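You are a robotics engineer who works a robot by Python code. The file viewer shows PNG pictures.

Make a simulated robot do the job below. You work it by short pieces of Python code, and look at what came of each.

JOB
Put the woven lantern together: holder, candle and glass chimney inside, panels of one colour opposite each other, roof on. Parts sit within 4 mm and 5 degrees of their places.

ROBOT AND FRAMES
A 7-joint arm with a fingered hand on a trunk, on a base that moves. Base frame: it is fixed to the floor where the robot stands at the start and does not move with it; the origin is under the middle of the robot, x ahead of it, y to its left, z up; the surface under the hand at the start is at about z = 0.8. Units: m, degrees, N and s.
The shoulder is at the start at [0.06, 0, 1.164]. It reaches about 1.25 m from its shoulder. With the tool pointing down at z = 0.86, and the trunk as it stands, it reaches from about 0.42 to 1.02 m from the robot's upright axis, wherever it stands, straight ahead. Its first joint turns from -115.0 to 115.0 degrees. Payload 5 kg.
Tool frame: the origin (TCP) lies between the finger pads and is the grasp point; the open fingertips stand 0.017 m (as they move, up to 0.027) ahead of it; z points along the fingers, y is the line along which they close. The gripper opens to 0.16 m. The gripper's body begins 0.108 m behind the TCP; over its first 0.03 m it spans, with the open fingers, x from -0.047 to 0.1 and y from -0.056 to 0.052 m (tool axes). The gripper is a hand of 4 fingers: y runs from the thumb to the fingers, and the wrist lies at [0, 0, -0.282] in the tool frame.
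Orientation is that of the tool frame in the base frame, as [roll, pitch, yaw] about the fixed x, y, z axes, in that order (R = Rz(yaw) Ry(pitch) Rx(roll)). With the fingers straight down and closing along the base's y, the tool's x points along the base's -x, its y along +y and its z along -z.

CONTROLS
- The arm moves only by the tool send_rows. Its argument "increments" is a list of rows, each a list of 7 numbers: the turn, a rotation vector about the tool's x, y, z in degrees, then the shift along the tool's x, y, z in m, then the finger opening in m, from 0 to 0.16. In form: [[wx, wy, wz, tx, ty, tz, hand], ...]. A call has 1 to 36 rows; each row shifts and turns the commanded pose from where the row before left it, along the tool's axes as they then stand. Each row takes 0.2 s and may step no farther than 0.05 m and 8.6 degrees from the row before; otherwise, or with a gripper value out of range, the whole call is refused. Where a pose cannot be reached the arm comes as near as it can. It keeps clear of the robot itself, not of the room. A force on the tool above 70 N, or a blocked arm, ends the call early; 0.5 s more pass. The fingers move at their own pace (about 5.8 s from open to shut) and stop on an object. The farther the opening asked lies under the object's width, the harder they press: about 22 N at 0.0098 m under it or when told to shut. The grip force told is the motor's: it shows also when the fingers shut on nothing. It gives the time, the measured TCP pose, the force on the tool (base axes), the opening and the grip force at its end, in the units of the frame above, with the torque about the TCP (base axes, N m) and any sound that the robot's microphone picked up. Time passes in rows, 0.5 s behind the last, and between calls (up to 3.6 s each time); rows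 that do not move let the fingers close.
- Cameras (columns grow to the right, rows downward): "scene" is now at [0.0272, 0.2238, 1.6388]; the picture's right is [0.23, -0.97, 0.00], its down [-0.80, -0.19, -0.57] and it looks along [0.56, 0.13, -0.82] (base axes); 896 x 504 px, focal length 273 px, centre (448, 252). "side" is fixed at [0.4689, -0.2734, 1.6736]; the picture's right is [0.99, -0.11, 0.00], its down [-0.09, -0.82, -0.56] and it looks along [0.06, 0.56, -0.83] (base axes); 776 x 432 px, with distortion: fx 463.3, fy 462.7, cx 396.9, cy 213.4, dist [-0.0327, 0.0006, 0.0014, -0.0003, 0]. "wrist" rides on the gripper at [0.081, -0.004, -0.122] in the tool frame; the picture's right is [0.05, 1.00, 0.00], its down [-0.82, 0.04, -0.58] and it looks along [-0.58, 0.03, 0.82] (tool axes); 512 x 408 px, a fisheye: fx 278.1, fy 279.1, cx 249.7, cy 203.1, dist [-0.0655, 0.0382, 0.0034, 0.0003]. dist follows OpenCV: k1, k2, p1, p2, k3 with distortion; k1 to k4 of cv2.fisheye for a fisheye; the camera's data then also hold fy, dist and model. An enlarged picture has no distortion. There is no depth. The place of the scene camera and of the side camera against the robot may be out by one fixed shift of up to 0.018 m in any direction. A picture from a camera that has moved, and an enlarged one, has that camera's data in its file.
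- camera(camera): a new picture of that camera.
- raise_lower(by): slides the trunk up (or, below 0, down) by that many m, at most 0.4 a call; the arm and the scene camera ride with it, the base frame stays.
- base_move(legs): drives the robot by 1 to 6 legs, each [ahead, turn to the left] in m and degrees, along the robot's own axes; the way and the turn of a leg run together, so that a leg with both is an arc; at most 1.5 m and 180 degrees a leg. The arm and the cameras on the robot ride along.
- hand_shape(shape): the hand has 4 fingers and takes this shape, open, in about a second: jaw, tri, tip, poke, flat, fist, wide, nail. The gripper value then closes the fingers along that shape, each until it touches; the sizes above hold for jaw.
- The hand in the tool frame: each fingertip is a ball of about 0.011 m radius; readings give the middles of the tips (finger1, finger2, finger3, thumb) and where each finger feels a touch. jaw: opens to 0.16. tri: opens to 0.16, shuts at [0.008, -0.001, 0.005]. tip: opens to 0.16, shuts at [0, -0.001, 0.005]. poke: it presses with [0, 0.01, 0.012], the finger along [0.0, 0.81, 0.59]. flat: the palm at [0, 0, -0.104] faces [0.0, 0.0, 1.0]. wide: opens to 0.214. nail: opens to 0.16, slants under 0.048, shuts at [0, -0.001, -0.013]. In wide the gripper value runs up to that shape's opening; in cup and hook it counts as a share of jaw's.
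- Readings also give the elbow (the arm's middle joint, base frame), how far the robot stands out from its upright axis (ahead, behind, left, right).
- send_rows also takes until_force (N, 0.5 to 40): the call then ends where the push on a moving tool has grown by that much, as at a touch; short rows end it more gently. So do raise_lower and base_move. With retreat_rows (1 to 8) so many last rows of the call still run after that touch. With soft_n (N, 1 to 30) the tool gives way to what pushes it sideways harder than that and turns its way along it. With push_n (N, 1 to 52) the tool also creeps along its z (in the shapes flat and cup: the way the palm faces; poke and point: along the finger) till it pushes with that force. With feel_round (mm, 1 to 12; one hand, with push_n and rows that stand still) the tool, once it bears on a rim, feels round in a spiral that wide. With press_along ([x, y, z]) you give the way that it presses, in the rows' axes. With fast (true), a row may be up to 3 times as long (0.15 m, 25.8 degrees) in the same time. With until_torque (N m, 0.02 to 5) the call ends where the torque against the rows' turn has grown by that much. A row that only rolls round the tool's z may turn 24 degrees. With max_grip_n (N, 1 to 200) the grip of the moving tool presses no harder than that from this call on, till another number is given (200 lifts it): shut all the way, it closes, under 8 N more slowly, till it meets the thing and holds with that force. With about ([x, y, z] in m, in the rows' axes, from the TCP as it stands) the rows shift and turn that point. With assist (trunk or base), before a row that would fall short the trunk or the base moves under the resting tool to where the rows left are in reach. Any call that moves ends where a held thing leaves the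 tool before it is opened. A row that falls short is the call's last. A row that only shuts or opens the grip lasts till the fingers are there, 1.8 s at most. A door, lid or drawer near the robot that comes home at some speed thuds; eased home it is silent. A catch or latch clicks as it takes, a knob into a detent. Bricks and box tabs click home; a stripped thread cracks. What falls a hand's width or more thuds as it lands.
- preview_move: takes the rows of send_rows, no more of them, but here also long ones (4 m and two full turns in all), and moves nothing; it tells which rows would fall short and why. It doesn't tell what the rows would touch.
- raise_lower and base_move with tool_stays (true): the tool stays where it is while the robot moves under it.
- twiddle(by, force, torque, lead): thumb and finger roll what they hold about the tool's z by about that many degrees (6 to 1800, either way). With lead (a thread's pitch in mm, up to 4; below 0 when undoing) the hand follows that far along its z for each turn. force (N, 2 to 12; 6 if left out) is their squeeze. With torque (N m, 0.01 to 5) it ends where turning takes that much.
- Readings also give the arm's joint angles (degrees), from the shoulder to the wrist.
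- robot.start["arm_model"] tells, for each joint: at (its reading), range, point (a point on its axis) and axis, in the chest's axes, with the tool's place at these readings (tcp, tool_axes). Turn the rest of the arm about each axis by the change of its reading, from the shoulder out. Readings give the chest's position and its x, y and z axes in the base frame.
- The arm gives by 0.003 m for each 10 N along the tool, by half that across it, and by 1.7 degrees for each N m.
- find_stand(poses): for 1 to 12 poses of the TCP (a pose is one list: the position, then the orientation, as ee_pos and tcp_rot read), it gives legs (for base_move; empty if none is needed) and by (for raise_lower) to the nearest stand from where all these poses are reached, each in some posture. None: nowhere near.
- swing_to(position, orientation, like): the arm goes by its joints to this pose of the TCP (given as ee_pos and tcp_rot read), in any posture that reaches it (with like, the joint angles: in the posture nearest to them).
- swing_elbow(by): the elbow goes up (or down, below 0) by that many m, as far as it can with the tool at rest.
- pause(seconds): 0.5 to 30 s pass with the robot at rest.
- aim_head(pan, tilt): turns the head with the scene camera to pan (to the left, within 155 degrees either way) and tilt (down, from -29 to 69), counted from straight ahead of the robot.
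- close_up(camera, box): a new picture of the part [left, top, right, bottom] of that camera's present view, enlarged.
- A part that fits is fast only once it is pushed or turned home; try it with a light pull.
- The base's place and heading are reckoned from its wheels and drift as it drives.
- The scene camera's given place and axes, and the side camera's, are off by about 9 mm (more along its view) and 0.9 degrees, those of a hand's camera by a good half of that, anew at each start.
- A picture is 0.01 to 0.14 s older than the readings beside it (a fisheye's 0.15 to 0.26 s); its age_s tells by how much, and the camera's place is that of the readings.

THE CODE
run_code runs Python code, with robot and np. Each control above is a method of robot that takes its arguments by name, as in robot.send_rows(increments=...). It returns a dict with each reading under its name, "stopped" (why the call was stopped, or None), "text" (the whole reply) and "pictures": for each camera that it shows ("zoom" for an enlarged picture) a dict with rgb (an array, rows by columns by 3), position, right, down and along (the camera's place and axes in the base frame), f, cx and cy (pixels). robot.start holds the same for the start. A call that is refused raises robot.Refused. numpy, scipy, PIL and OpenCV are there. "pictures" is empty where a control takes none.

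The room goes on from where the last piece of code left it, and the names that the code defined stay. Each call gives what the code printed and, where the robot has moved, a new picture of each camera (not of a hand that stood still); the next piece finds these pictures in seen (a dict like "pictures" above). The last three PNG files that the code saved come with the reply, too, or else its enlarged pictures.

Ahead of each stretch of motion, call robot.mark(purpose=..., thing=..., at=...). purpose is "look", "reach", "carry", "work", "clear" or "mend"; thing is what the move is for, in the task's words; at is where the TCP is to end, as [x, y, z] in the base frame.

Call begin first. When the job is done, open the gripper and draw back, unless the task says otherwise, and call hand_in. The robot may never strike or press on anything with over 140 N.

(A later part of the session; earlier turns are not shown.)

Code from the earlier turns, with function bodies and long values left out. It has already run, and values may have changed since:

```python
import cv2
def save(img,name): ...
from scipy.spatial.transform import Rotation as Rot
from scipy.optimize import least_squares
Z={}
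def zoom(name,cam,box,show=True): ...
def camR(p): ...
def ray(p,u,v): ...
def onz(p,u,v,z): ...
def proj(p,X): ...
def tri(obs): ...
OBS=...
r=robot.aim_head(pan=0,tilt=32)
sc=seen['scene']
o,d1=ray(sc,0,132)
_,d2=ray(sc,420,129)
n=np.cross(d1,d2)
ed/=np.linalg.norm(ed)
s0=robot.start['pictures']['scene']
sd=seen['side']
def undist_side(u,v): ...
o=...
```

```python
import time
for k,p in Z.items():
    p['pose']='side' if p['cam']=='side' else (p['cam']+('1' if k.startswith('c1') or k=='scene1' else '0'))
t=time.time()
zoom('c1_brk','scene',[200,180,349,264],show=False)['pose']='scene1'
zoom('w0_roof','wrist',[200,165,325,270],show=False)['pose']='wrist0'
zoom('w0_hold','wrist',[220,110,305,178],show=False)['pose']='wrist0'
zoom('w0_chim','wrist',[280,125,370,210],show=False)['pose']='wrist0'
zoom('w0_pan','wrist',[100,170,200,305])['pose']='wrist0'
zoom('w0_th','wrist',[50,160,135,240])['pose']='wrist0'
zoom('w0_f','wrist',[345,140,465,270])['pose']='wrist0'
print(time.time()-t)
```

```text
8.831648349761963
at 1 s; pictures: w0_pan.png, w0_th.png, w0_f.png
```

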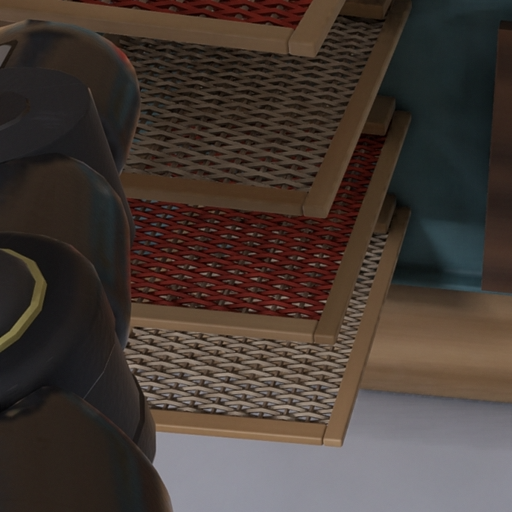

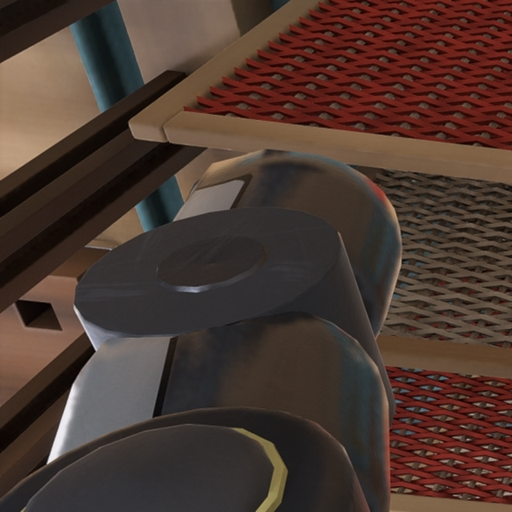

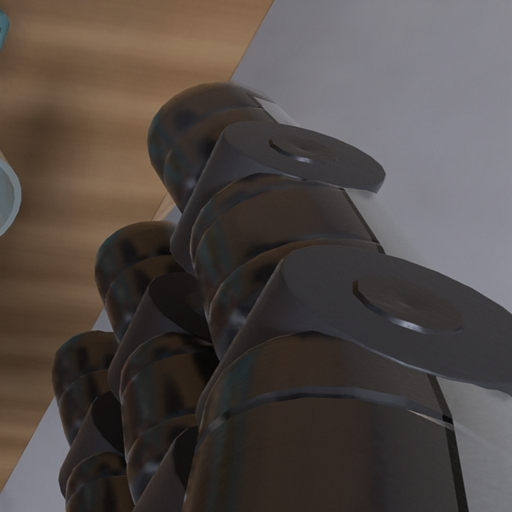

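```python
def Rof(rpy): return Rot.from_euler('xyz',rpy,degrees=True).as_matrix()
st=robot.start
T0=(np.array(st['ee_pos']),Rof(st['tcp_rot']))
wp=st['pictures']['wrist']
print((wp['position']-T0[0])@T0[1], camR(wp)@T0[1], st['ee_pos'], st['tcp_rot'])
def sphere_sil(c,r,o,n=60):
    d=c-o;L=np.linalg.norm(d);d/=L
    a=np.cross(d,[0.3,0.2,1]);a/=np.linalg.norm(a);b=np.cross(d,a)
    t=np.linspace(0,2*np.pi,n,endpoint=False)
    rr=r*np.sqrt(1-r*r/L/L)
    return c-d*r*r/L+rr*(np.outer(np.cos(t),a)+np.outer(np.sin(t),b))
def bright(img,g=0.6): return (255*(np.asarray(img)/255.)**g).astype(np.uint8)
def dots(img,uv,col=(0,255,0),r=1):
    for u,v in np.atleast_2d(uv):
        if abs(u)<5000 and abs(v)<5000: cv2.circle(img,(int(round(u*16)),int(round(v*16))),int(r*16),col,-1,cv2.LINE_AA,4)
ims=[]
for n in ('w0_th','w0_f','s_hand','c_small'):
    p=Z[n];im=bright(p['rgb']).copy()
    for ft in st['fingertips']:
        c=T0[0]+T0[1]@np.array(ft)
        dots(im,proj(p,sphere_sil(c,0.011,p['position'])))
    ims.append(im)
save(np.hstack(ims[:2]),'a.png');save(ims[2],'b.png');save(ims[3],'c.png')
```

```text
[ 0.084  -0.0036 -0.1204] [[ 0.0525  0.9986 -0.0017]
 [-0.8155  0.0419 -0.5773]
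 [-0.5764  0.0317  0.8165]] [0.3908, 0.5048, 1.1167] [-179.9, 0.0, 180.0]
at 1 s; pictures: a.png, b.png, c.png
```

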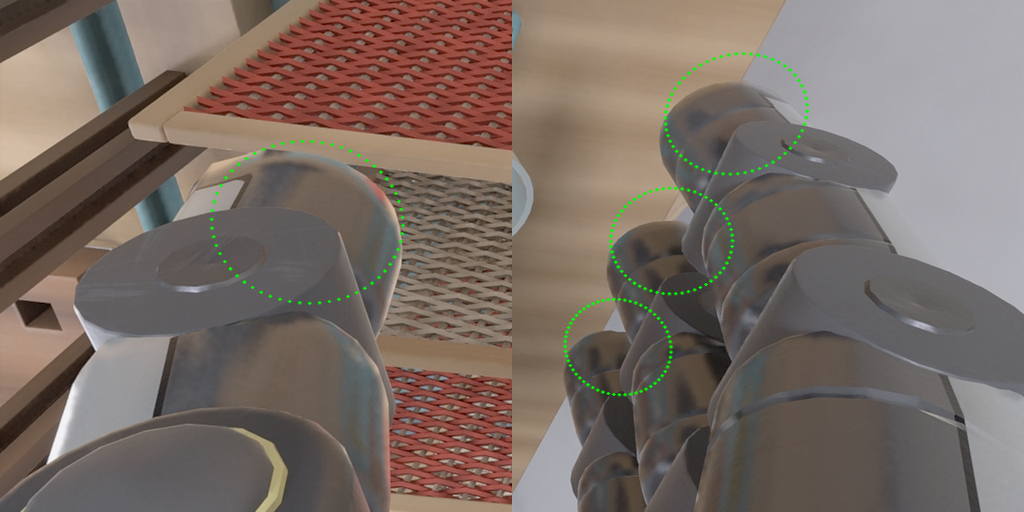

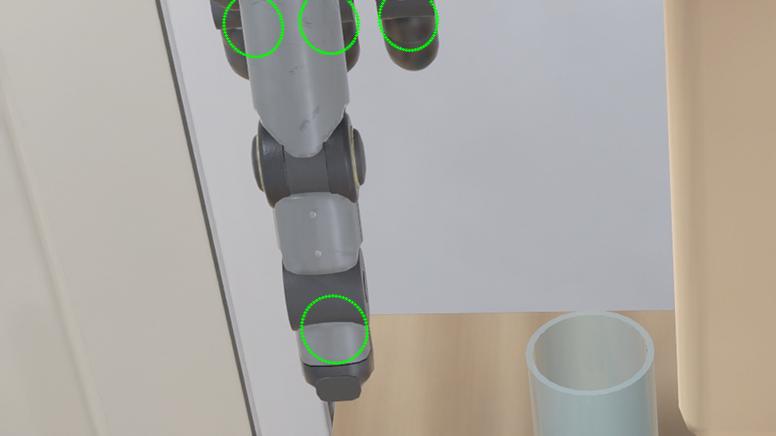

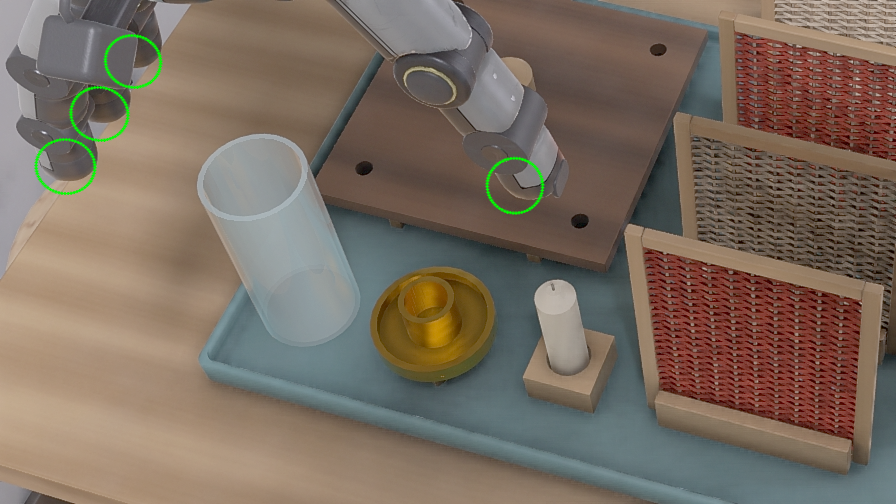

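```python
save(bright(Z['w0_roof']['rgb']),'a.png');save(bright(Z['w0_hold']['rgb']),'b.png');save(bright(Z['w0_chim']['rgb']),'c.png')
```

```text
at 1 s; pictures: a.png, b.png, c.png
```

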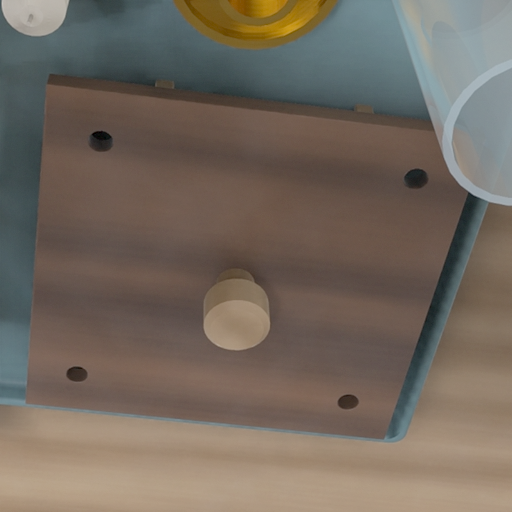

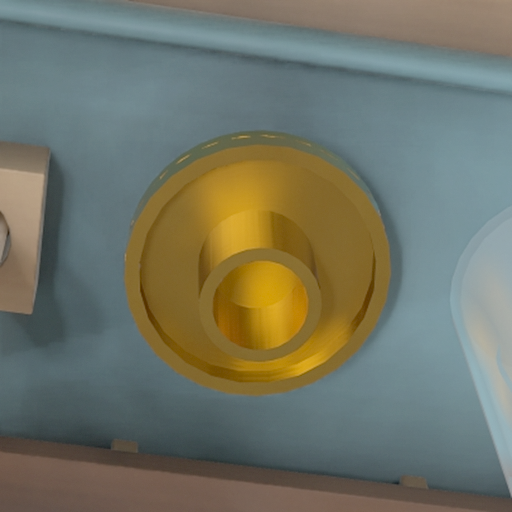

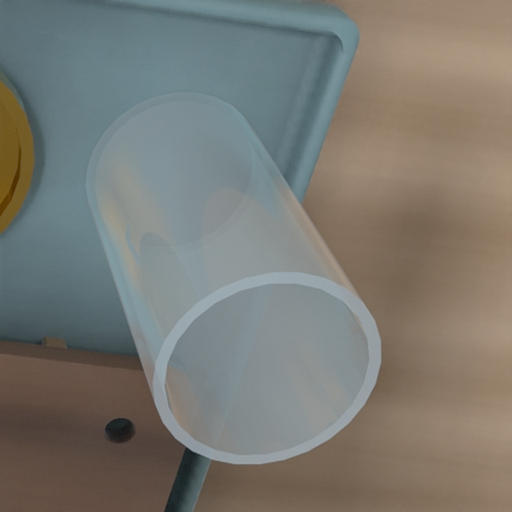

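```python
def add(k,*o): OBS.setdefault(k,[]).extend(o)
add('r_mm',('w0_roof',101,141),('c1_a',527.5,323.5)); add('r_mp',('w0_roof',416,178.5),('c1_a',270,307))
add('r_pm',('w0_roof',77,374),('c1_a',604,96)); add('r_pp',('w0_roof',348,401.5),('c1_a',376.5,83.5),('s_roof',547,81))
add('knob',('w0_roof',237,324.5),('c1_a',436.5,163))
add('rc_pp',('w0_roof',384,438),('s_roof',598,41),('c1_a',353,47.5)); add('rc_pm',('w0_roof',26,404),('c1_a',658,62),('c_small',708,31))
add('rc_mm',('w0_roof',47.5,83),('s_roof',174,381),('c1_a',562,375))
add('hold_top',('w0_hold',260.5,305),('c1_a',344,473)); add('hold_rim',('w0_hold',257.5,271))
add('chim_top',('w0_chim',267,368),('s_chim',373,119),('c1_a',127,364))
add('p2L',('w0_pan',315,212),('c1_a',628,192)); add('p3L',('w0_pan',323.5,339),('c1_a',669,64)); add('p4L',('w0_pan',333.5,442),('c1_b',103,71.5))
add('p1L',('c1_a',582,345)); add('p1R',('c1_a',858,363)); add('p2R',('c1_b',283,327)); add('p3R',('c1_b',303,196));add('p4R',('c1_b',321.5,82))
add('tip1',('c1_b',458,430));add('tip2',('c1_b',466,277));add('tip3',('c1_b',473,148));add('tip4',('c1_b',479,37))
add('h_pp',('c1_b',658,103.5));add('h_mp',('c1_b',670,300.5));add('b_pp',('c1_b',617,72));add('b_mp',('c1_b',627,338))
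add('h_c',('c1_b',782,202.5),('c_base',536.5,254.5),('s_base1',392,357))
add('f1',('s_hand',252,52),('c_small',69,155),('w0_f',215,139.5))
add('f2',('s_hand',332,47),('c_small',103,98),('w0_f',152.5,271))
add('f3',('s_hand',411,43),('c_small',134,45),('w0_f',102,376))
# post (-x,-y) edges top and bottom
add('q1t',('s_post',26,121),('c1_c',724,97),('w1',89,229));add('q1b',('s_post',62,369),('c1_c',722,303),('c_pan2',614,343),('w1',327,129))
add('cb1',('s_small',330,372),('c1_c',195,287),('c_small',595,393),('w2',37,154))
add('cb2',('s_small',431,295),('c_small',553,325)) ; OBS.pop('cb2')
KNOWN={f'f{i+1}':(T0[0]+T0[1]@np.array(st['fingertips'][i]),0.001) for i in range(3)}
SAMEZ=[['b_pp','b_mp','b_mm','b_pm','h_pp','h_mp','h_mm','h_pm','h_c'],['tip1','tip2','tip3','tip4'],['r_mm','r_mp','r_pm','r_pp','rc_pp','rc_pm','rc_mm'],['p1L','p1R','p2L','p2R','p3L','p3R','p4L','p4R']]
VERT=[('q1t','q1b')]
SIG={'f1':3,'f2':3,'f3':3,'chim_top':2.5,'hold_rim':2.5,'wick':3}
CAL={'mount':{c:np.zeros(6) for c in('scene','side','wrist')},'pose':{}}
def corr(p,cal=None):
    cal=cal or CAL
    if '_R' not in p: p['_R']=camR(p)
    R=p['_R']; m=cal['mount'][p['cam']]; q=cal['pose'].get(p.get('pose'),np.zeros(6))
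    pos=np.array(p['position'])+m[:3]@R+q[:3]
    R2=Rot.from_rotvec(m[3:]).as_matrix()@R@Rot.from_rotvec(q[3:]).as_matrix().T
    return pos,R2
def C(p,cal=None):
    if isinstance(p,str): p=Z[p]
    pos,R=corr(p,cal); q=dict(p); q.update(position=pos,right=R[0],down=R[1],along=R[2]); q.pop('_R'); return q
PT={}
def BA(verbose=True):
    names=list(OBS); poses=sorted({Z[o[0]]['pose'] for k in names for o in OBS[k]}-{'side'})
    cams=['scene','side','wrist']
    x0=np.concatenate([CAL['mount'][c] for c in cams]+[CAL['pose'].get(q,np.zeros(6)) for q in poses]+[PT[k] if k in PT else (KNOWN[k][0] if k in KNOWN else tri([(C(n),u,v) for n,u,v in OBS[k]])[0]) for k in names])
    byp={}
    for i,k in enumerate(names):
        for n,u,v in OBS[k]: byp.setdefault(n,[]).append((i,u,v,SIG.get(k,1.2)))
    byp={n:np.array(v) for n,v in byp.items()}
    idx={k:i for i,k in enumerate(names)}
    def unp(x):
        cal={'mount':{c:x[6*i:6*i+6] for i,c in enumerate(cams)},'pose':{q:x[18+6*i:24+6*i] for i,q in enumerate(poses)}}
        return cal,x[18+6*len(poses):].reshape(-1,3)
    def res(x,det=False):
        cal,X=unp(x);r=[];D=[];cache={}
        for n,a in byp.items():
            p=Z[n]
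            if p['pose'] not in cache: cache[p['pose']]=corr(p,cal)
            pos,R=cache[p['pose']];c=(X[a[:,0].astype(int)]-pos)@R.T
            e=p['f']*c[:,:2]/c[:,2:]+[p['cx'],p['cy']]-a[:,1:3]
            r.append((e/a[:,3:]).ravel())
            if det: D+=[(names[int(i)],n,ee) for i,ee in zip(a[:,0],e)]
        if det: return D
        for c in cams:
            s=0.55 if c=='wrist' else 1
            r.append(cal['mount'][c]/(s*np.array([.007,.007,.010,.012,.012,.012])))
        for q in poses: r.append(cal['pose'][q]/np.array([.0008]*3+[.0015]*3))
        for k,(P,s) in KNOWN.items(): r.append((X[idx[k]]-P)/s)
        for g in SAMEZ:
            z=X[[idx[k] for k in g],2]; r.append((z-z.mean())/0.0002)
        for a,b in VERT: r.append((X[idx[a],:2]-X[idx[b],:2])/0.0004)
        return np.concatenate(r)
    s=least_squares(res,x0,loss='soft_l1',f_scale=1.5,x_scale=0.001)
    cal,X=unp(s.x); CAL['mount']=cal['mount'];CAL['pose'].update(cal['pose'])
    for k,i in idx.items(): PT[k]=X[i]
    D=res(s.x,True)
    print('cost',s.cost,'rms',np.sqrt(np.mean([d[2]**2 for d in D])))
    for d in D:
        if np.abs(d[2]).max()>3: print('  big',d)
    for c in cams: print(c,CAL['mount'][c][:3]*1000,np.degrees(CAL['mount'][c][3:]))
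    for q in poses: print(q,CAL['pose'][q][:3]*1000,np.degrees(CAL['pose'][q][3:]))
    if verbose:
        for k in names: print(k,PT[k])
BA()
```

```text
cost 73.52364786641043 rms 1.6615800294969922
  big ('b_pm', 'w1', array([24.5003,  2.9366]))
  big ('knob', 'w2', array([0.3812, 3.9939]))
  big ('f3', 'w0_f', array([-0.5685, -3.152 ]))
scene [ 1.4786 10.2853 13.1201] [-0.0611  0.6795 -0.8961]
side [-2.2379  3.4568 -6.5011] [-0.5435 -0.199   0.0131]
wrist [-0.1585 -3.2455 -0.8662] [-0.4181 -0.1497  0.5573]
scene0 [ 0.1578 -0.1517 -0.3619] [0.0207 0.0081 0.0044]
scene1 [-0.2479  0.1645  0.1579] [-0.0045 -0.0042 -0.0107]
wrist0 [-0.1102 -0.0126 -0.0557] [-0.0067  0.0172  0.0214]
b_pp [0.8063 0.0818 0.8288]
b_mp [0.6163 0.0967 0.8288]
b_mm [ 0.6014 -0.0934  0.8288]
b_pm [ 0.7914 -0.1084  0.8289]
h_pp [0.7797 0.0588 0.8288]
h_mp [0.6393 0.07   0.8288]
h_mm [ 0.6281 -0.0707  0.8288]
h_pm [ 0.7688 -0.0817  0.8289]
tip1 [0.4475 0.1947 1.0227]
tip2 [0.5177 0.1895 1.0227]
tip3 [0.588  0.1838 1.0226]
tip4 [0.6583 0.1786 1.0226]
r_mm [0.557  0.4717 0.8332]
r_mp [0.5677 0.6122 0.8332]
r_pm [0.6974 0.4609 0.8332]
knob [0.6321 0.5365 0.8635]
hold_top [0.4681 0.5312 0.862 ]
hold_rim [0.4672 0.5312 0.843 ]
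chim_top [0.4816 0.6196 0.9318]
wick [0.4666 0.4519 0.9055]
p1L [0.4633 0.4001 0.9736]
p1R [0.4539 0.2798 0.9737]
p2L [0.5365 0.3946 0.9737]
p2R [0.5271 0.2744 0.9737]
p3L [0.6093 0.3884 0.9737]
p3R [0.6002 0.2688 0.9736]
p4L [0.6829 0.3829 0.9736]
p4R [0.6733 0.2628 0.9736]
r_pp [0.7083 0.6015 0.8332]
rc_pp [0.7349 0.6244 0.8331]
rc_pm [0.7212 0.4338 0.8331]
rc_mm [0.5298 0.4483 0.8331]
h_c [ 0.704  -0.0057  0.8288]
f1 [0.3607 0.595  1.1093]
f2 [0.3907 0.5945 1.1097]
f3 [0.421  0.5943 1.1096]
q1t [0.4361 0.1845 1.0017]
q1b [0.4362 0.1846 0.8311]
cb1 [0.4464 0.4327 0.8293]
at 1 s; pictures: none, as the robot has not moved
```

```python
OBS['b_pm']=[o for o in OBS['b_pm'] if o[0]!='w1']; OBS['knob']=[o for o in OBS['knob'] if o[0]!='w2']
BA(False)
def zat(p,u,v,xy):
    o,d=ray(p,u,v); t=((np.array(xy[:2])-o[:2])@d[:2])/(d[:2]@d[:2]); X=o+t*d; return X[2],np.linalg.norm(X[:2]-xy[:2])
def dist(n,a,b,z): p=C(n); return np.linalg.norm(onz(p,*a,z)-onz(p,*b,z))*1000
print('base bottom',zat(C('c_base'),678,443,PT['b_mm']),zat(C('s_base2'),76,405,PT['b_mm']))
zb=PT['h_c'][2]
for n,pts in [('s_base1',[(114,131),(165,129),(172,178),(120,180)]),('s_base1',[(323,302),(441,298),(462,415),(341,419)]),('s_base2',[(592,251),(647,249),(660,307),(603,309)])]:
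    P=np.array([onz(C(n),*q,zb) for q in pts]); print(np.linalg.norm(P-np.roll(P,1,0),axis=1)*1000)
print('socket depth',zat(C('s_base1'),425,324,onz(C('s_base1'),441,298,zb)),'hole depth',zat(C('s_base2'),626,273,onz(C('s_base2'),647,249,zb)))
zt=PT['hold_top'][2];zr=PT['hold_rim'][2]
print('cup OD,ID',dist('w0_hold',(198,305),(323,305),zt),dist('w0_hold',(212,305),(309,305),zt),'dish',dist('w0_hold',(125,271),(390,271),zr),dist('w0_hold',(139,271),(376,271),zr))
print('dish floor',zat(C('s_small'),366,202,onz(C('s_small'),363,160,zt)),zat(C('w0_hold'),257,210,onz(C('w0_hold'),260,248,zt)),'cup floor',zat(C('w0_hold'),259,308,onz(C('w0_hold'),261,350,zt)))
print('dish bottom',zat(C('w0_hold'),257,131,onz(C('w0_hold'),258,145,zr)),zat(C('c_small'),440,382,onz(C('c_small'),437,371,zr)))
print('peg corner',onz(C('c_small'),438,386,0.811))
zc=PT['chim_top'][2]
print('chim',dist('s_chim',(301,119),(445,119),zc),dist('s_chim',(308,119),(438,119),zc),'bottom',zat(C('s_chim'),388,348,PT['chim_top']),zat(C('c_small'),310,304,PT['chim_top']))
print('candle',dist('c_small',(535,298),(575,298),0.9),tri([(C('c_small'),555,298),(C('s_small'),371,227),(C('w2'),57,241)]))
print('block bottom',zat(C('s_small'),333,405,PT['cb1']))
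zq=PT['q1t'][2]
P=np.array([onz(C('s_post'),*q,zq) for q in [(240,115),(306,113),(304,61),(239,62),(239,79),(239,98),(255,98)]]);print(P, np.linalg.norm(np.diff(P,axis=0),axis=1)*1000)
print('pin d',dist('s_post',(257,78),(287,78),zq+.01))
zp=PT['p1L'][2]
print('panel t',dist('s_pan',(453,146),(472,146),zp),dist('s_small',(345,180),(364,180),zp),'w',dist('c1_c',(212,75),(508,92),zp))
print('panel bottom',zat(C('c1_c'),528,305,onz(C('c1_c'),508,95,zp)))
print('knob d',dist('s_roof',(363,149),(437,149),PT['knob'][2]),'neck',dist('s_roof',(375,200),(418,200),0.836),'knob lower',zat(C('s_roof'),400,202,onz(C('s_roof'),401,175,PT['knob'][2])),'roof hole',dist('s_roof',(221.5,332),(248.5,332),0.833))
print('roof bottom',zat(C('s_roof'),175,396,PT['rc_mm']))
for n,uv in [('s_base1',(690,0)),('s_base1',(770,325)),('c_base',(800,184)),('c_base',(330,82)),('c_pan',(200,25))]: print('table edge',onz(C(n),*uv,0.806))
```

```text
cost 38.872146781984725 rms 0.7305341950397047
  big ('f3', 'w0_f', array([-0.5983, -3.2448]))
scene [ 1.4798 10.3333 12.985 ] [-0.0697  0.6765 -0.8806]
side [-2.1084  3.3225 -7.0276] [-0.5263 -0.2017  0.0355]
wrist [ 0.0335 -3.1982 -0.7246] [-0.425  -0.1198  0.5532]
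scene0 [ 0.1635 -0.1664 -0.3806] [0.0181 0.011  0.0038]
scene1 [-0.2574  0.1802  0.1724] [-0.0032 -0.0077 -0.0095]
wrist0 [-0.1078 -0.0042 -0.0573] [-0.0078  0.0173  0.0204]
base bottom (np.float64(0.8036298069379801), np.float64(0.00031795691271367584)) (np.float64(0.8013072304696035), np.float64(3.981626257519744e-05))
[17.1991 16.9307 17.2212 17.076 ]
[37.606  37.8086 37.6752 37.8215]
[17.0874 16.8365 17.111  17.2408]
socket depth (np.float64(0.8048672225759061), np.float64(0.00020958680826978367)) hole depth (np.float64(0.8041039421414271), np.float64(0.0005635728492399928))
cup OD,ID 31.785447851578482 24.665507254730663 dish 69.89128423202241 62.506543213631815
dish floor (np.float64(0.83741884716535), np.float64(0.00027881590971019765)) (np.float64(0.835932909168653), np.float64(0.00022165180938518993)) cup floor (np.float64(0.8357551879166059), np.float64(0.0004846990578848818))
dish bottom (np.float64(0.831967741462339), np.float64(0.00015408367918383537)) (np.float64(0.8311147346691611), np.float64(0.000502868438891534))
peg corner [0.4426 0.5253 0.811 ]
chim 58.32637833757753 52.655758064791954 bottom (np.float64(0.8057275282810977), np.float64(0.00031868144034687585)) (np.float64(0.8084278579484532), np.float64(0.00031087303798977704))
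candle 21.157429255000718 (array([0.4676, 0.4523, 0.8899]), [0.0006227213885718714, 0.00027090955928141096, 0.0004351148228931408])
block bottom (np.float64(0.8095505397458341), np.float64(7.202552203521756e-05))
[[0.5064 0.1791 1.0017]
 [0.5282 0.1776 1.0017]
 [0.5299 0.1986 1.0017]
 [0.5082 0.2006 1.0017]
 [0.5075 0.1936 1.0017]
 [0.5068 0.186  1.0017]
 [0.512  0.1854 1.0017]] [21.8154 21.1137 21.7913  6.964   7.7051  5.3079]
pin d 9.860941363033177
panel t 6.670960580815965 6.575343811635108 w 129.15333757110542
panel bottom (np.float64(0.7927314637596551), np.float64(0.001953267923689358))
knob d 30.426437798525907 neck 18.015382696394873 knob lower (np.float64(0.8481379111861408), np.float64(0.0004589426987349349)) roof hole 10.938128420012232
roof bottom (np.float64(0.8237557823670827), np.float64(0.0002478088167110204))
table edge [0.8454 0.1152 0.806 ]
table edge [ 0.8358 -0.0014  0.806 ]
table edge [ 0.8163 -0.1764  0.806 ]
table edge [0.8456 0.1232 0.806 ]
table edge [0.8478 0.5313 0.806 ]
at 1 s; pictures: none, as the robot has not moved
```

```python
def crop(img,cx,cy,w,h,s,g=0.6):
    x0,y0=int(cx-w//2),int(cy-h//2)
    M=np.array([[s,0,-x0*s+(s-1)/2],[0,s,-y0*s+(s-1)/2]],float)
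    return bright(np.clip(cv2.warpAffine(np.asarray(img,np.float32),M,(int(w*s),int(h*s)),flags=cv2.INTER_CUBIC),0,255),g)
def zoomavg(name,cam,box,pose,n=4):
    ims=[]
    for i in range(n):
        p=zoom(name,cam,box,show=False); ims.append(p['rgb'].astype(float))
    p['rgb']=np.mean(ims,0); p['pose']=pose; return p
p=zoomavg('c1_h','scene',[310,405,370,440],'scene1')
q=zoomavg('s_h','side',[335,122,390,156],'side')
save(bright(p['rgb'],.5),'a.png');save(bright(q['rgb'],.5),'b.png');save(crop(Z['c_small']['rgb'],433,345,160,110,5,.5),'c.png')
```

```text
at 1 s; pictures: a.png, b.png, c.png
```

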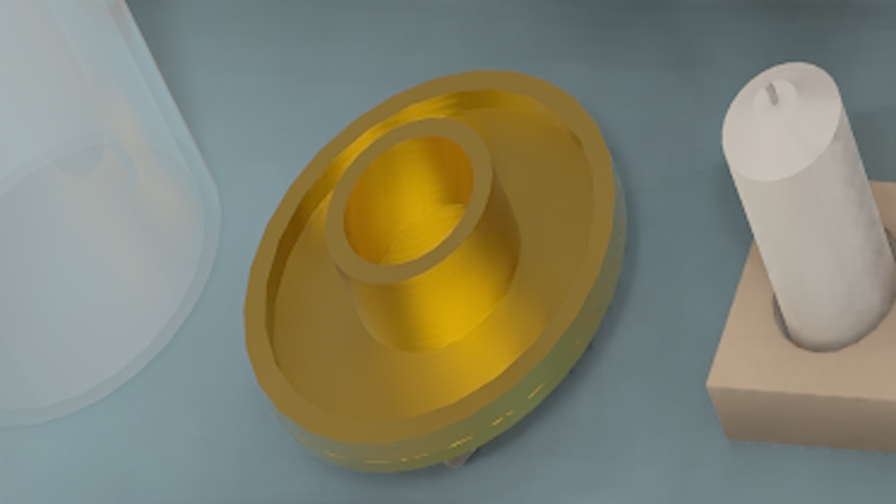

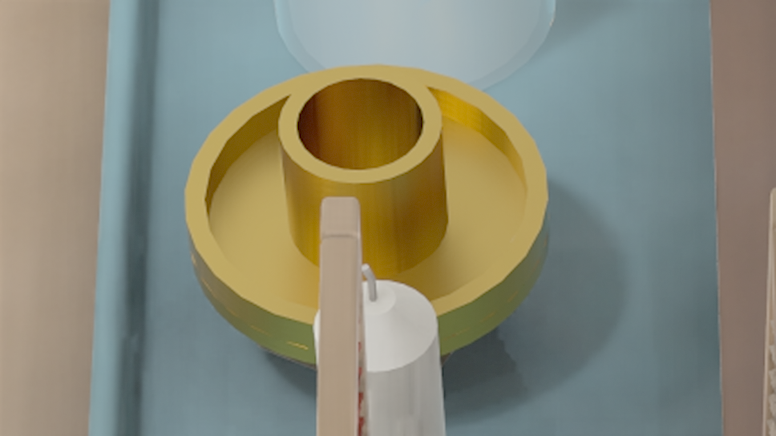

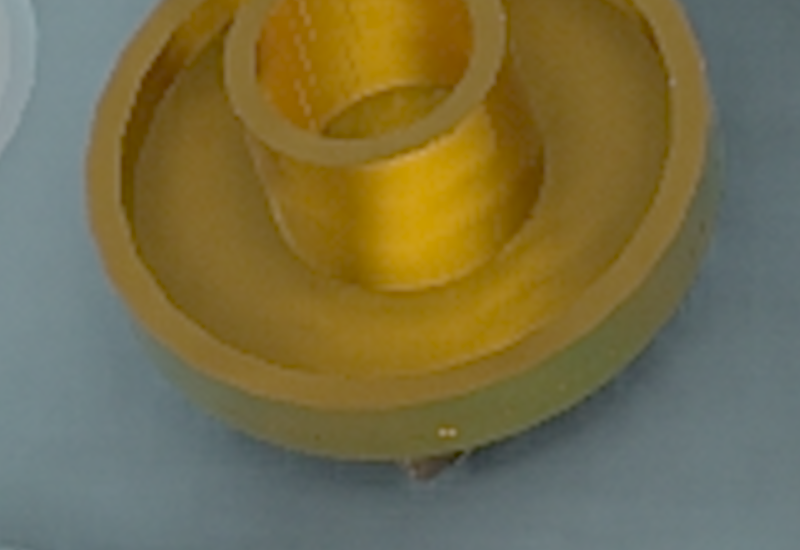

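```python
print(PT['hold_top'],PT['hold_rim'])
hc=PT['hold_top'][:2]
for n,uv in [('c1_h',(453,469)),('c1_h',(592,349)),('c_small',(353+421/5,290+480/5)),('s_h',(449,359))]:
    for z in (0.808,0.811):
        X=onz(C(n),*uv,z); d=X[:2]-hc; print(n,z,d*1000,np.linalg.norm(d)*1000,np.degrees(np.arctan2(d[1],d[0]))%360)
AM=st['arm_model']
def fk(q,chest):
    pts=[np.array(p,float) for p in AM['point']]+[np.array(AM['tcp'],float)]
    ax=[np.array(a,float) for a in AM['axis']]; R=np.array(AM['tool_axes']).T
    for i in range(7):
        M=Rot.from_rotvec(ax[i]/np.linalg.norm(ax[i])*np.radians(q[i]-AM['at'][i])).as_matrix()
        for j in range(i+1,8): pts[j]=pts[i]+M@(pts[j]-pts[i])
        for j in range(i+1,7): ax[j]=M@ax[j]
        R=M@R
    return np.array(pts)+chest,R,ax
P,R,ax=fk([0]*7,np.zeros(3));print(P,R,np.array(ax))
```

```text
[0.4682 0.5312 0.8618] [0.4673 0.5311 0.8428]
c1_h 0.808 [-24.2657  -4.7084] 24.71832534555556 190.98104014545729
c1_h 0.811 [-25.6048  -5.8429] 26.26302906579242 192.85447666697394
c1_h 0.808 [ -2.3584 -25.7139] 25.82181259735873 264.75956118921727
c1_h 0.811 [ -3.7742 -26.7748] 27.039532363173794 261.97647092241414
c_small 0.808 [-24.0763  -4.3022] 24.457698375652914 190.1313153193059
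c_small 0.811 [-25.6151  -5.4264] 26.183573529964328 191.96081768999667
s_h 0.808 [ 13.4266 -12.9289] 18.63943493449358 316.08191545594946
s_h 0.811 [ 13.3731 -15.6823] 20.610075752133724 310.4558511899688
[[ 0.06   -0.0003 -0.0999]
 [ 0.06   -0.0003  0.0001]
 [ 0.06   -0.0003  0.1498]
 [ 0.1032 -0.0004  0.4993]
 [ 0.06   -0.0004  0.6468]
 [ 0.06   -0.0005  0.9601]
 [ 0.0599 -0.0006  1.0301]
 [ 0.0599 -0.0005  1.2419]] [[-0.     -1.      0.0001]
 [ 1.     -0.     -0.0003]
 [ 0.0003  0.0001  1.    ]] [[ 0.      0.0003 -1.    ]
 [ 0.0001  1.      0.0003]
 [ 0.     -0.0003  1.    ]
 [ 0.      0.9999  0.0003]
 [ 0.0001 -0.0003  1.    ]
 [ 0.      1.      0.0003]
 [ 0.0001 -0.0003  1.    ]]
at 1 s; pictures: none, as the robot has not moved
```

```python
S={'r':r,'n':1,'hand':0.16}
LOG=[]
R0=np.diag([-1.,1.,-1.])
TY=-4.5
def Rz(a): return Rot.from_euler('z',a,degrees=True).as_matrix()
def Rpsi(psi): return Rz(psi)@R0
def cur(): r=S['r']; return np.array(r['ee_pos']),Rof(r['tcp_rot'])
def psi_of(R): return np.degrees(np.arctan2(-R[0,1],R[1,1]))
def upd(r,quiet=False):
    S['r']=r;S['n']+=1;LOG.append((S['n'],{k:v for k,v in r.items() if k!='pictures'}))
    if not quiet:
        skip=('shape','stands out','chest axes','head pan','trunk travel')
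        print('#',S['n'],'| '.join(l for l in r['text'].split('\n') if not l.startswith(skip)),'| stopped',r['stopped'],'| psi %.2f'%psi_of(cur()[1]))
    return r
def plan(wps,v=0.045,w=8.0,blend=0.04,start=None,ease=True):
    """wps: list of (pos,R or None,hand or None); rounded corners; returns poses"""
    p,R=start or cur(); h=S['hand']
    W=[(p,R,h)]
    for wp in wps:
        wp=list(wp)+[None]*(3-len(wp))
        W.append((np.array(wp[0],float),W[-1][1] if wp[1] is None else wp[1],W[-1][2] if wp[2] is None else wp[2]))
    def at(s):
        i=min(int(s),len(W)-2);f=s-i
        rv=Rot.from_matrix(W[i][1].T@W[i+1][1]).as_rotvec()
        return W[i][0]*(1-f)+W[i+1][0]*f,W[i][1]@Rot.from_rotvec(rv*f).as_matrix(),W[i+1][2]
    L=[max(np.linalg.norm(W[i+1][0]-W[i][0]),1e-6) for i in range(len(W)-1)]
    D=[]
    for s in np.linspace(0,len(W)-1,200*(len(W)-1)+1):
        P_,R_,h_=at(s)
        for k in range(1,len(W)-1):
            a=min(blend/L[k-1],.5);b=min(blend/L[k],.5)
            if k-a<s<k+b:
                t=(s-(k-a))/a/2 if s<k else .5+(s-k)/b/2
                P_=(1-t)**2*at(k-a)[0]+2*t*(1-t)*W[k][0]+t*t*at(k+b)[0]
                R_=at((1-t)**2*(k-a)+2*t*(1-t)*k+t*t*(k+b))[1]
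        D.append((P_,R_,h_))
    c=[0]
    for a,b in zip(D[:-1],D[1:]):
        c.append(c[-1]+max(np.linalg.norm(b[0]-a[0])/v,np.degrees(Rot.from_matrix(a[1].T@b[1]).magnitude())/w,1e-9))
    c=np.array(c);tot=c[-1]
    n=1
    while True:
        wts=np.array([min(1,0.34*(i+1),0.34*(n-i)) for i in range(n)]) if ease else np.ones(n)
        if wts.sum()>=tot-1e-9: break
        n+=1
    out=[]
    for t in np.cumsum(wts)/wts.sum()*tot:
        j=min(max(np.searchsorted(c,t),1),len(c)-1);f=np.clip((t-c[j-1])/(c[j]-c[j-1]),0,1)
        out.append((D[j-1][0]*(1-f)+D[j][0]*f,D[j-1][1]@Rot.from_rotvec(Rot.from_matrix(D[j-1][1].T@D[j][1]).as_rotvec()*f).as_matrix(),D[j][2]))
    return out
def torows(poses,start=None):
    p,R=start or cur();rows=[]
    for P_,R_,h in poses:
        rows.append([*np.degrees(Rot.from_matrix(R.T@R_).as_rotvec()),*(R.T@(P_-p)),h]);p,R=P_,R_
    return [[float(x) for x in r] for r in rows]
def send(rows,**kw):
    r=robot.send_rows(increments=rows,**kw);S['hand']=rows[-1][6];return upd(r)
def go(wps,v=0.045,w=8.0,blend=0.04,hold=0,ease=True,dry=False,**kw):
    rows=torows(plan(wps,v,w,blend,ease=ease));rows+=[[0,0,0,0,0,0,rows[-1][6]]]*hold
    if dry: print(len(rows),'rows',robot.preview_move(increments=rows)['text']);return
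    return send(rows,**kw)
def mark(purpose,thing,at): robot.mark(purpose=purpose,thing=thing,at=[round(float(a),4) for a in at])
tgt=[0.468,0.531,1.117]
go([(tgt,Rpsi(85.5),0.055)],dry=True)
mark('reach','holder',[0.468,0.531,0.863])
upd(robot.hand_shape(shape='tip'))
go([(tgt,Rpsi(85.5),0.055)],w=6.5)
```

```text
13 rows every row is in reach
fingertips at the last pose, as now bent (base frame): [[0.375, 0.509, 1.109], [0.377, 0.539, 1.109], [0.379, 0.569, 1.109], [0.558, 0.525, 1.112]]
# 2 time: 2.2| ee_pos: [0.3908, 0.5048, 1.1168]| tcp_rot: [-179.9, 0.0, 180.0]| contact_force: [0.1, 0.1, 0.0]| wrist_torque: [0.02, -0.02, 0.0]| opening: 0.1598| grip_force: 0.1| fingertips: [[0.0302, 0.1216, -0.0117], [0.0006, 0.0897, 0.0071], [-0.0302, 0.1222, -0.0127], [0.0013, -0.0945, 0.0042]]| joint angles: [-41.4, 19.4, 18.9, 106.0, -7.5, 55.7, -26.4]| elbow: [0.2006, 0.145, 1.6224]| robot x, y, heading: [-0.0007, 0.0024, 0.1]| chest position: [0.0008, 0.0007, 1.1639] | stopped None | psi -0.00
# 3 time: 5.7| ee_pos: [0.4651, 0.534, 1.1154]| tcp_rot: [180.0, 0.0, -94.4]| contact_force: [-1.3, 0.0, -0.8]| wrist_torque: [0.03, 0.03, 0.0]| opening: 0.0563| grip_force: 0.1| fingertips: [[0.03, 0.1231, -0.0136], [0.0, 0.0375, 0.0059], [-0.0299, 0.1236, -0.0137], [0.0003, -0.0408, 0.004]]| joint angles: [-26.6, 29.1, 35.6, 95.6, -18.8, 61.4, -107.7]| elbow: [0.2939, 0.1444, 1.5838]| joints allow a turn about the tool's z of: [340.0, -100.0]| robot x, y, heading: [-0.0007, 0.0024, 0.1]| chest position: [0.0008, 0.0008, 1.1639] | stopped None | psi 85.60
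at 6 s; pictures: scene, wrist, side
```

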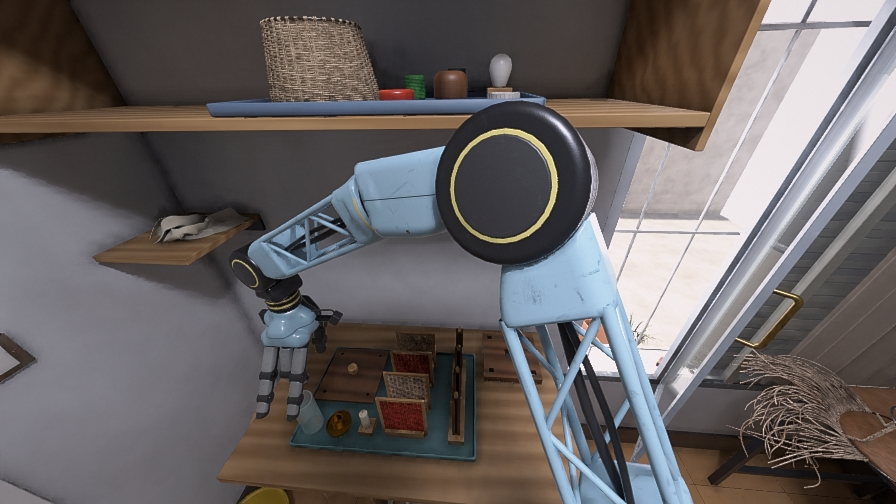

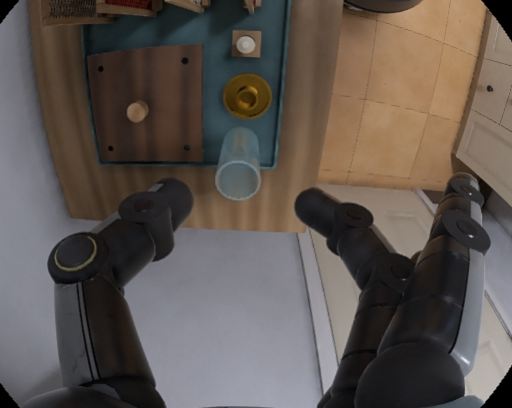

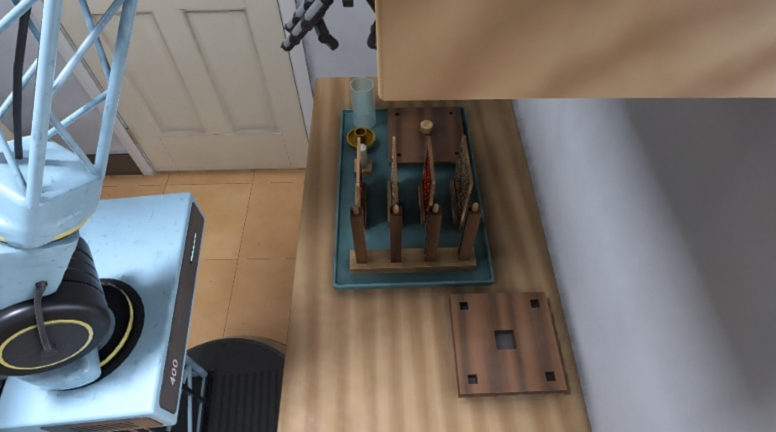

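```python
def est():
    r=S['r'];p,R=cur()
    P,Rf,ax=fk(r['joint angles'],np.array(r['chest position']))
    w=robot.camera(camera='wrist')['pictures']['wrist']
    print('read',p,'fk',P[-1],'cam',w['position']-R@[0.081,-0.004,-0.122],'camoff',(w['position']-p)@R)
    print(camR(w)@R)
    return w
w=est(); print(w['position'],seen['wrist']['position'])
print({a:b for a,b in seen['scene'].items() if a!='rgb'})
zoom('c1_cab','scene',[600,95,749,179])['pose']='scene1'
zoom('w3_a','wrist',[160,20,290,200])['pose']='wrist3'
zoom('w3_b','wrist',[75,35,205,175])['pose']='wrist3'
```

```text
read [0.4651 0.534  1.1154] fk [0.4665 0.5331 1.1167] cam [0.4665 0.5325 1.1171] camoff [ 0.0824 -0.0055 -0.1237]
[[ 0.0514  0.9987 -0.0014]
 [-0.8162  0.0412 -0.5763]
 [-0.5755  0.0307  0.8172]]
[0.4643 0.4514 1.2391] [0.4643 0.4514 1.2391]
{'position': array([0.0559, 0.2037, 1.681 ]), 'right': array([-0.0013, -1.    ,  0.0004]), 'down': array([-0.5299,  0.0004, -0.8481]), 'along': array([ 0.8481, -0.0013, -0.5299]), 'f': 273.4, 'cx': 448.0, 'cy': 252.0, 'age_s': 0.088}
at 6 s; pictures: c1_cab.png, w3_a.png, w3_b.png
```

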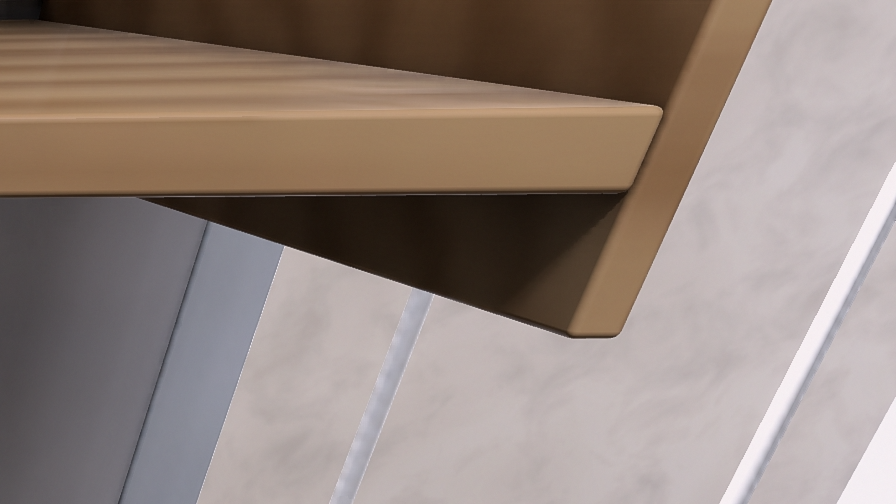

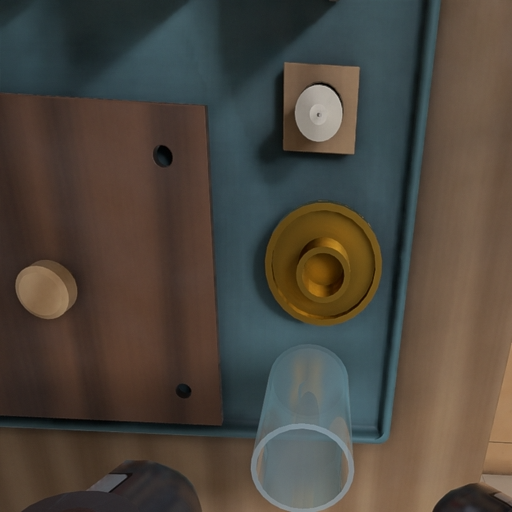

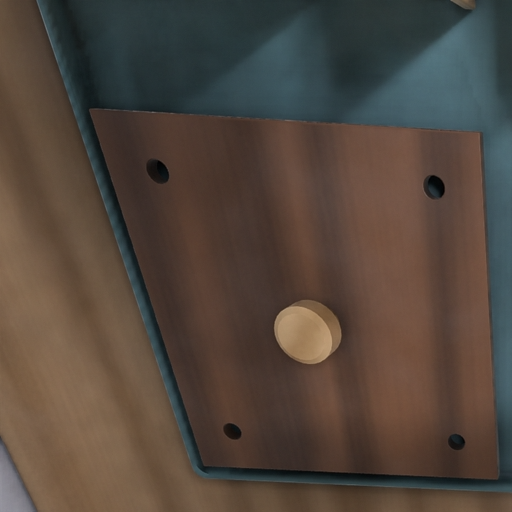

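```python
print(tri([(C('c1_cab'),621,333),(C('s_chim'),490,212)]))
X=tri([(C('c1_cab'),621,333),(C('s_chim'),490,212)])[0]
for uv in [(628,191),(661,108),(568,336)]:
    o,d=ray(C('c1_cab'),*uv); print(o+d*(X[0]-o[0])/d[0])
yb=(o+d*(X[0]-o[0])/d[0])
# back corner of shelf top at inner side of side board
nrm=Rz(TY)@[0,1,0]
o,d=ray(C('c1_cab'),38,19); print('back corner',o+d*((yb-o)@nrm)/(d@nrm))
zoom('w3_th','wrist',[130,160,215,240])['pose']='wrist3'
zoom('w3_f','wrist',[275,170,360,250])['pose']='wrist3'
zoom('w3_h','wrist',[205,25,290,125])['pose']='wrist3'
```

```text
(array([ 0.4739, -0.1642,  1.5745]), [0.0003401736476368747, 0.00034017364763677004])
[ 0.4739 -0.1513  1.6059]
[ 0.4739 -0.1505  1.623 ]
[ 0.4739 -0.1521  1.5738]
back corner [ 0.8195 -0.1793  1.6245]
at 6 s; pictures: w3_th.png, w3_f.png, w3_h.png
```

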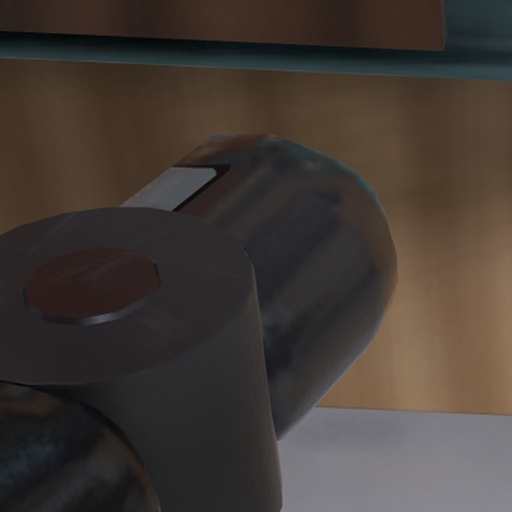

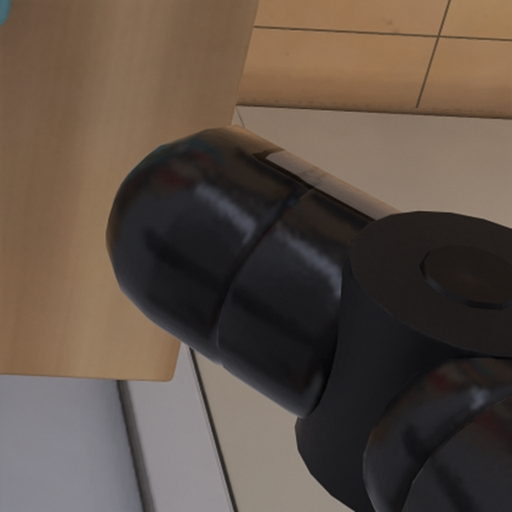

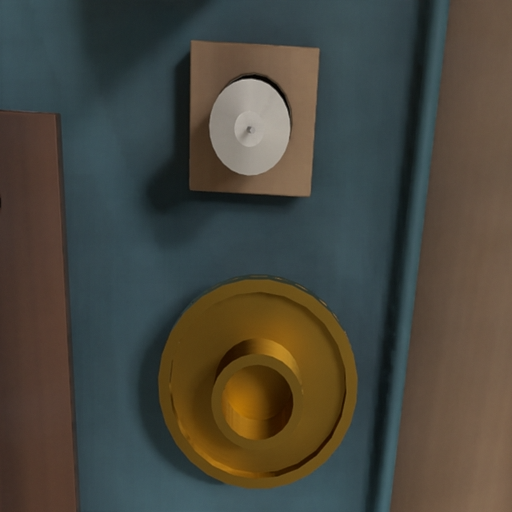

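```python
OFF=np.array([0.081,-0.004,-0.122])
u_,s_,vt_=np.linalg.svd(camR(wp)@T0[1]+camR(w)@cur()[1]); RM=u_@vt_   # cam rows in tool axes
TP={'wrist0':(np.array([0.3892,0.5063,1.1160]),Rpsi(0.03)),'wrist3':(np.array([0.4664,0.5325,1.1163]),Rpsi(85.57))}
def tooltrue(pose,cal=None):
    cal=cal or CAL; q=cal['pose'].get(pose,np.zeros(6)); p,R=TP[pose]
    return p+q[:3],Rot.from_rotvec(q[3:]).as_matrix()@R
def corr(p,cal=None):
    cal=cal or CAL; m=cal['mount'][p['cam']]
    if p['cam']=='wrist':
        t,Rt=tooltrue(p['pose'],cal); R=RM@Rt.T; pos=t+Rt@OFF
    else:
        if '_R' not in p: p['_R']=camR(p)
        q=cal['pose'].get(p.get('pose'),np.zeros(6)); R=p['_R']@Rot.from_rotvec(q[3:]).as_matrix().T; pos=np.array(p['position'])+q[:3]
    return pos+m[:3]@R,Rot.from_rotvec(m[3:]).as_matrix()@R
def C(p,cal=None):
    if isinstance(p,str): p=Z[p]
    pos,R=corr(p,cal); q=dict(p); q.update(position=pos,right=R[0],down=R[1],along=R[2]); q.pop('_R',None); return q
KNOWN={f'f{i+1}':('wrist0',np.array(st['fingertips'][i]),0.0007) for i in range(3)}
KNOWN['f2_3']=('wrist3',np.array([0,0.0375,0.0059]),0.0005);KNOWN['th_3']=('wrist3',np.array([0.0003,-0.0408,0.004]),0.0005)
add('f2_3',('w3_f',216,238));add('th_3',('w3_th',265,265));SIG.update(f2_3=4,th_3=4)
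def BA(verbose=False):
    names=list(OBS); poses=sorted(({Z[o[0]]['pose'] for k in names for o in OBS[k]}|{v[0] for v in KNOWN.values()})-{'side'})
    cams=['scene','side','wrist']
    def kn(k,cal=None): t,R=tooltrue(KNOWN[k][0],cal); return t+R@KNOWN[k][1]
    x0=np.concatenate([CAL['mount'][c] for c in cams]+[CAL['pose'].get(q,np.zeros(6)) for q in poses]+[PT[k] if k in PT else (kn(k) if k in KNOWN else tri([(C(n),u,v) for n,u,v in OBS[k]])[0]) for k in names])
    byp={}
    for i,k in enumerate(names):
        for n,u,v in OBS[k]: byp.setdefault(n,[]).append((i,u,v,SIG.get(k,1.2)))
    byp={n:np.array(v) for n,v in byp.items()}
    idx={k:i for i,k in enumerate(names)}
    def unp(x):
        cal={'mount':{c:x[6*i:6*i+6] for i,c in enumerate(cams)},'pose':{q:x[18+6*i:24+6*i] for i,q in enumerate(poses)}}
        return cal,x[18+6*len(poses):].reshape(-1,3)
    def res(x,det=False):
        cal,X=unp(x);r=[];D=[];cache={}
        for n,a in byp.items():
            p=Z[n]
            if p['pose'] not in cache: cache[p['pose']]=corr(p,cal)
            pos,R=cache[p['pose']];c=(X[a[:,0].astype(int)]-pos)@R.T
            e=p['f']*c[:,:2]/c[:,2:]+[p['cx'],p['cy']]-a[:,1:3]
            r.append((e/a[:,3:]).ravel())
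            if det: D+=[(names[int(i)],n,ee) for i,ee in zip(a[:,0],e)]
        if det: return D
        for c in cams:
            s=0.55 if c=='wrist' else 1
            r.append(cal['mount'][c]/(s*np.array([.007,.007,.010,.012,.012,.012])))
        for q in poses: r.append(cal['pose'][q]/np.array([.0008]*3+[.0015]*3))
        for k in KNOWN: r.append((X[idx[k]]-kn(k,cal))/KNOWN[k][2])
        for g in SAMEZ:
            z=X[[idx[k] for k in g],2]; r.append((z-z.mean())/0.0002)
        for a,b in VERT: r.append((X[idx[a],:2]-X[idx[b],:2])/0.0004)
        return np.concatenate(r)
    s=least_squares(res,x0,loss='soft_l1',f_scale=1.5,x_scale=0.001)
    cal,X=unp(s.x); CAL['mount']=cal['mount'];CAL['pose'].update(cal['pose'])
    for k,i in idx.items(): PT[k]=X[i]
    D=res(s.x,True)
    print('cost',s.cost,'rms',np.sqrt(np.mean([d[2]**2 for d in D])))
    for d in D:
        if np.abs(d[2]).max()>3: print('  big',d)
    for c in cams: print(c,CAL['mount'][c][:3]*1000,np.degrees(CAL['mount'][c][3:]))
    for q in poses: print(q,CAL['pose'][q][:3]*1000,np.degrees(CAL['pose'][q][3:]))
    for k in (names if verbose is True else (verbose or [])): print(k,PT[k])
add('r_mm',('w3_a',163,156),('w3_b',434,187));add('r_mp',('w3_a',183.5,391),('w3_b',456.5,441.5));add('r_pm',('w3_b',158,171));add('r_pp',('w3_b',232,431))
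add('rc_pm',('w3_b',89.5,109));add('rc_pp',('w3_b',203,466));add('rc_mm',('w3_b',480,132.5),('w3_h',56.5,113))
add('knob',('w3_b',303,335),('w3_a',42,292));add('hold_top',('w3_h',256.5,402));add('hold_rim',('w3_h',257.5,384));add('wick',('w3_h',249,129));add('chim_top',('w3_a',303,469));add('cb1',('w3_h',319.5,48))
BA(['hold_top','hold_rim','wick','chim_top','h_c','tip1','tip4','knob','p1L'])
```

```text
cost 52.769763378412804 rms 0.859239952418164
  big ('cb1', 'c_small', array([-3.8186,  1.1739]))
  big ('hold_rim', 's_small', array([-0.9764,  3.4131]))
  big ('hold_rim', 'w3_h', array([1.5227, 4.6938]))
  big ('f3', 'w0_f', array([-1.5941, -3.6388]))
scene [ 0.8412 11.2475 13.8528] [-0.0328  0.8393 -0.833 ]
side [-0.9307  3.2889 -4.646 ] [-0.5801 -0.106   0.141 ]
wrist [ 1.5377 -6.5497 -0.3345] [-0.5179 -0.0836  0.4759]
scene0 [ 0.3433 -0.1556 -0.4242] [ 0.002  -0.0055  0.0234]
scene1 [-0.447   0.218   0.1356] [ 0.0228  0.0054 -0.0183]
wrist0 [ 0.5821  0.3802 -0.1972] [-0.0207 -0.0327  0.2407]
wrist3 [-0.4453 -0.394   0.4972] [-0.0408  0.0179 -0.1682]
hold_top [0.4674 0.5344 0.8593]
hold_rim [0.4668 0.5342 0.8396]
wick [0.4666 0.4551 0.9026]
chim_top [0.4805 0.6228 0.9297]
h_c [ 0.7053 -0.0028  0.8253]
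tip1 [0.4476 0.1972 1.0201]
tip4 [0.6589 0.1816 1.02  ]
knob [0.6317 0.5401 0.8611]
p1L [0.4629 0.403  0.9711]
at 6 s; pictures: none, as the robot has not moved
```

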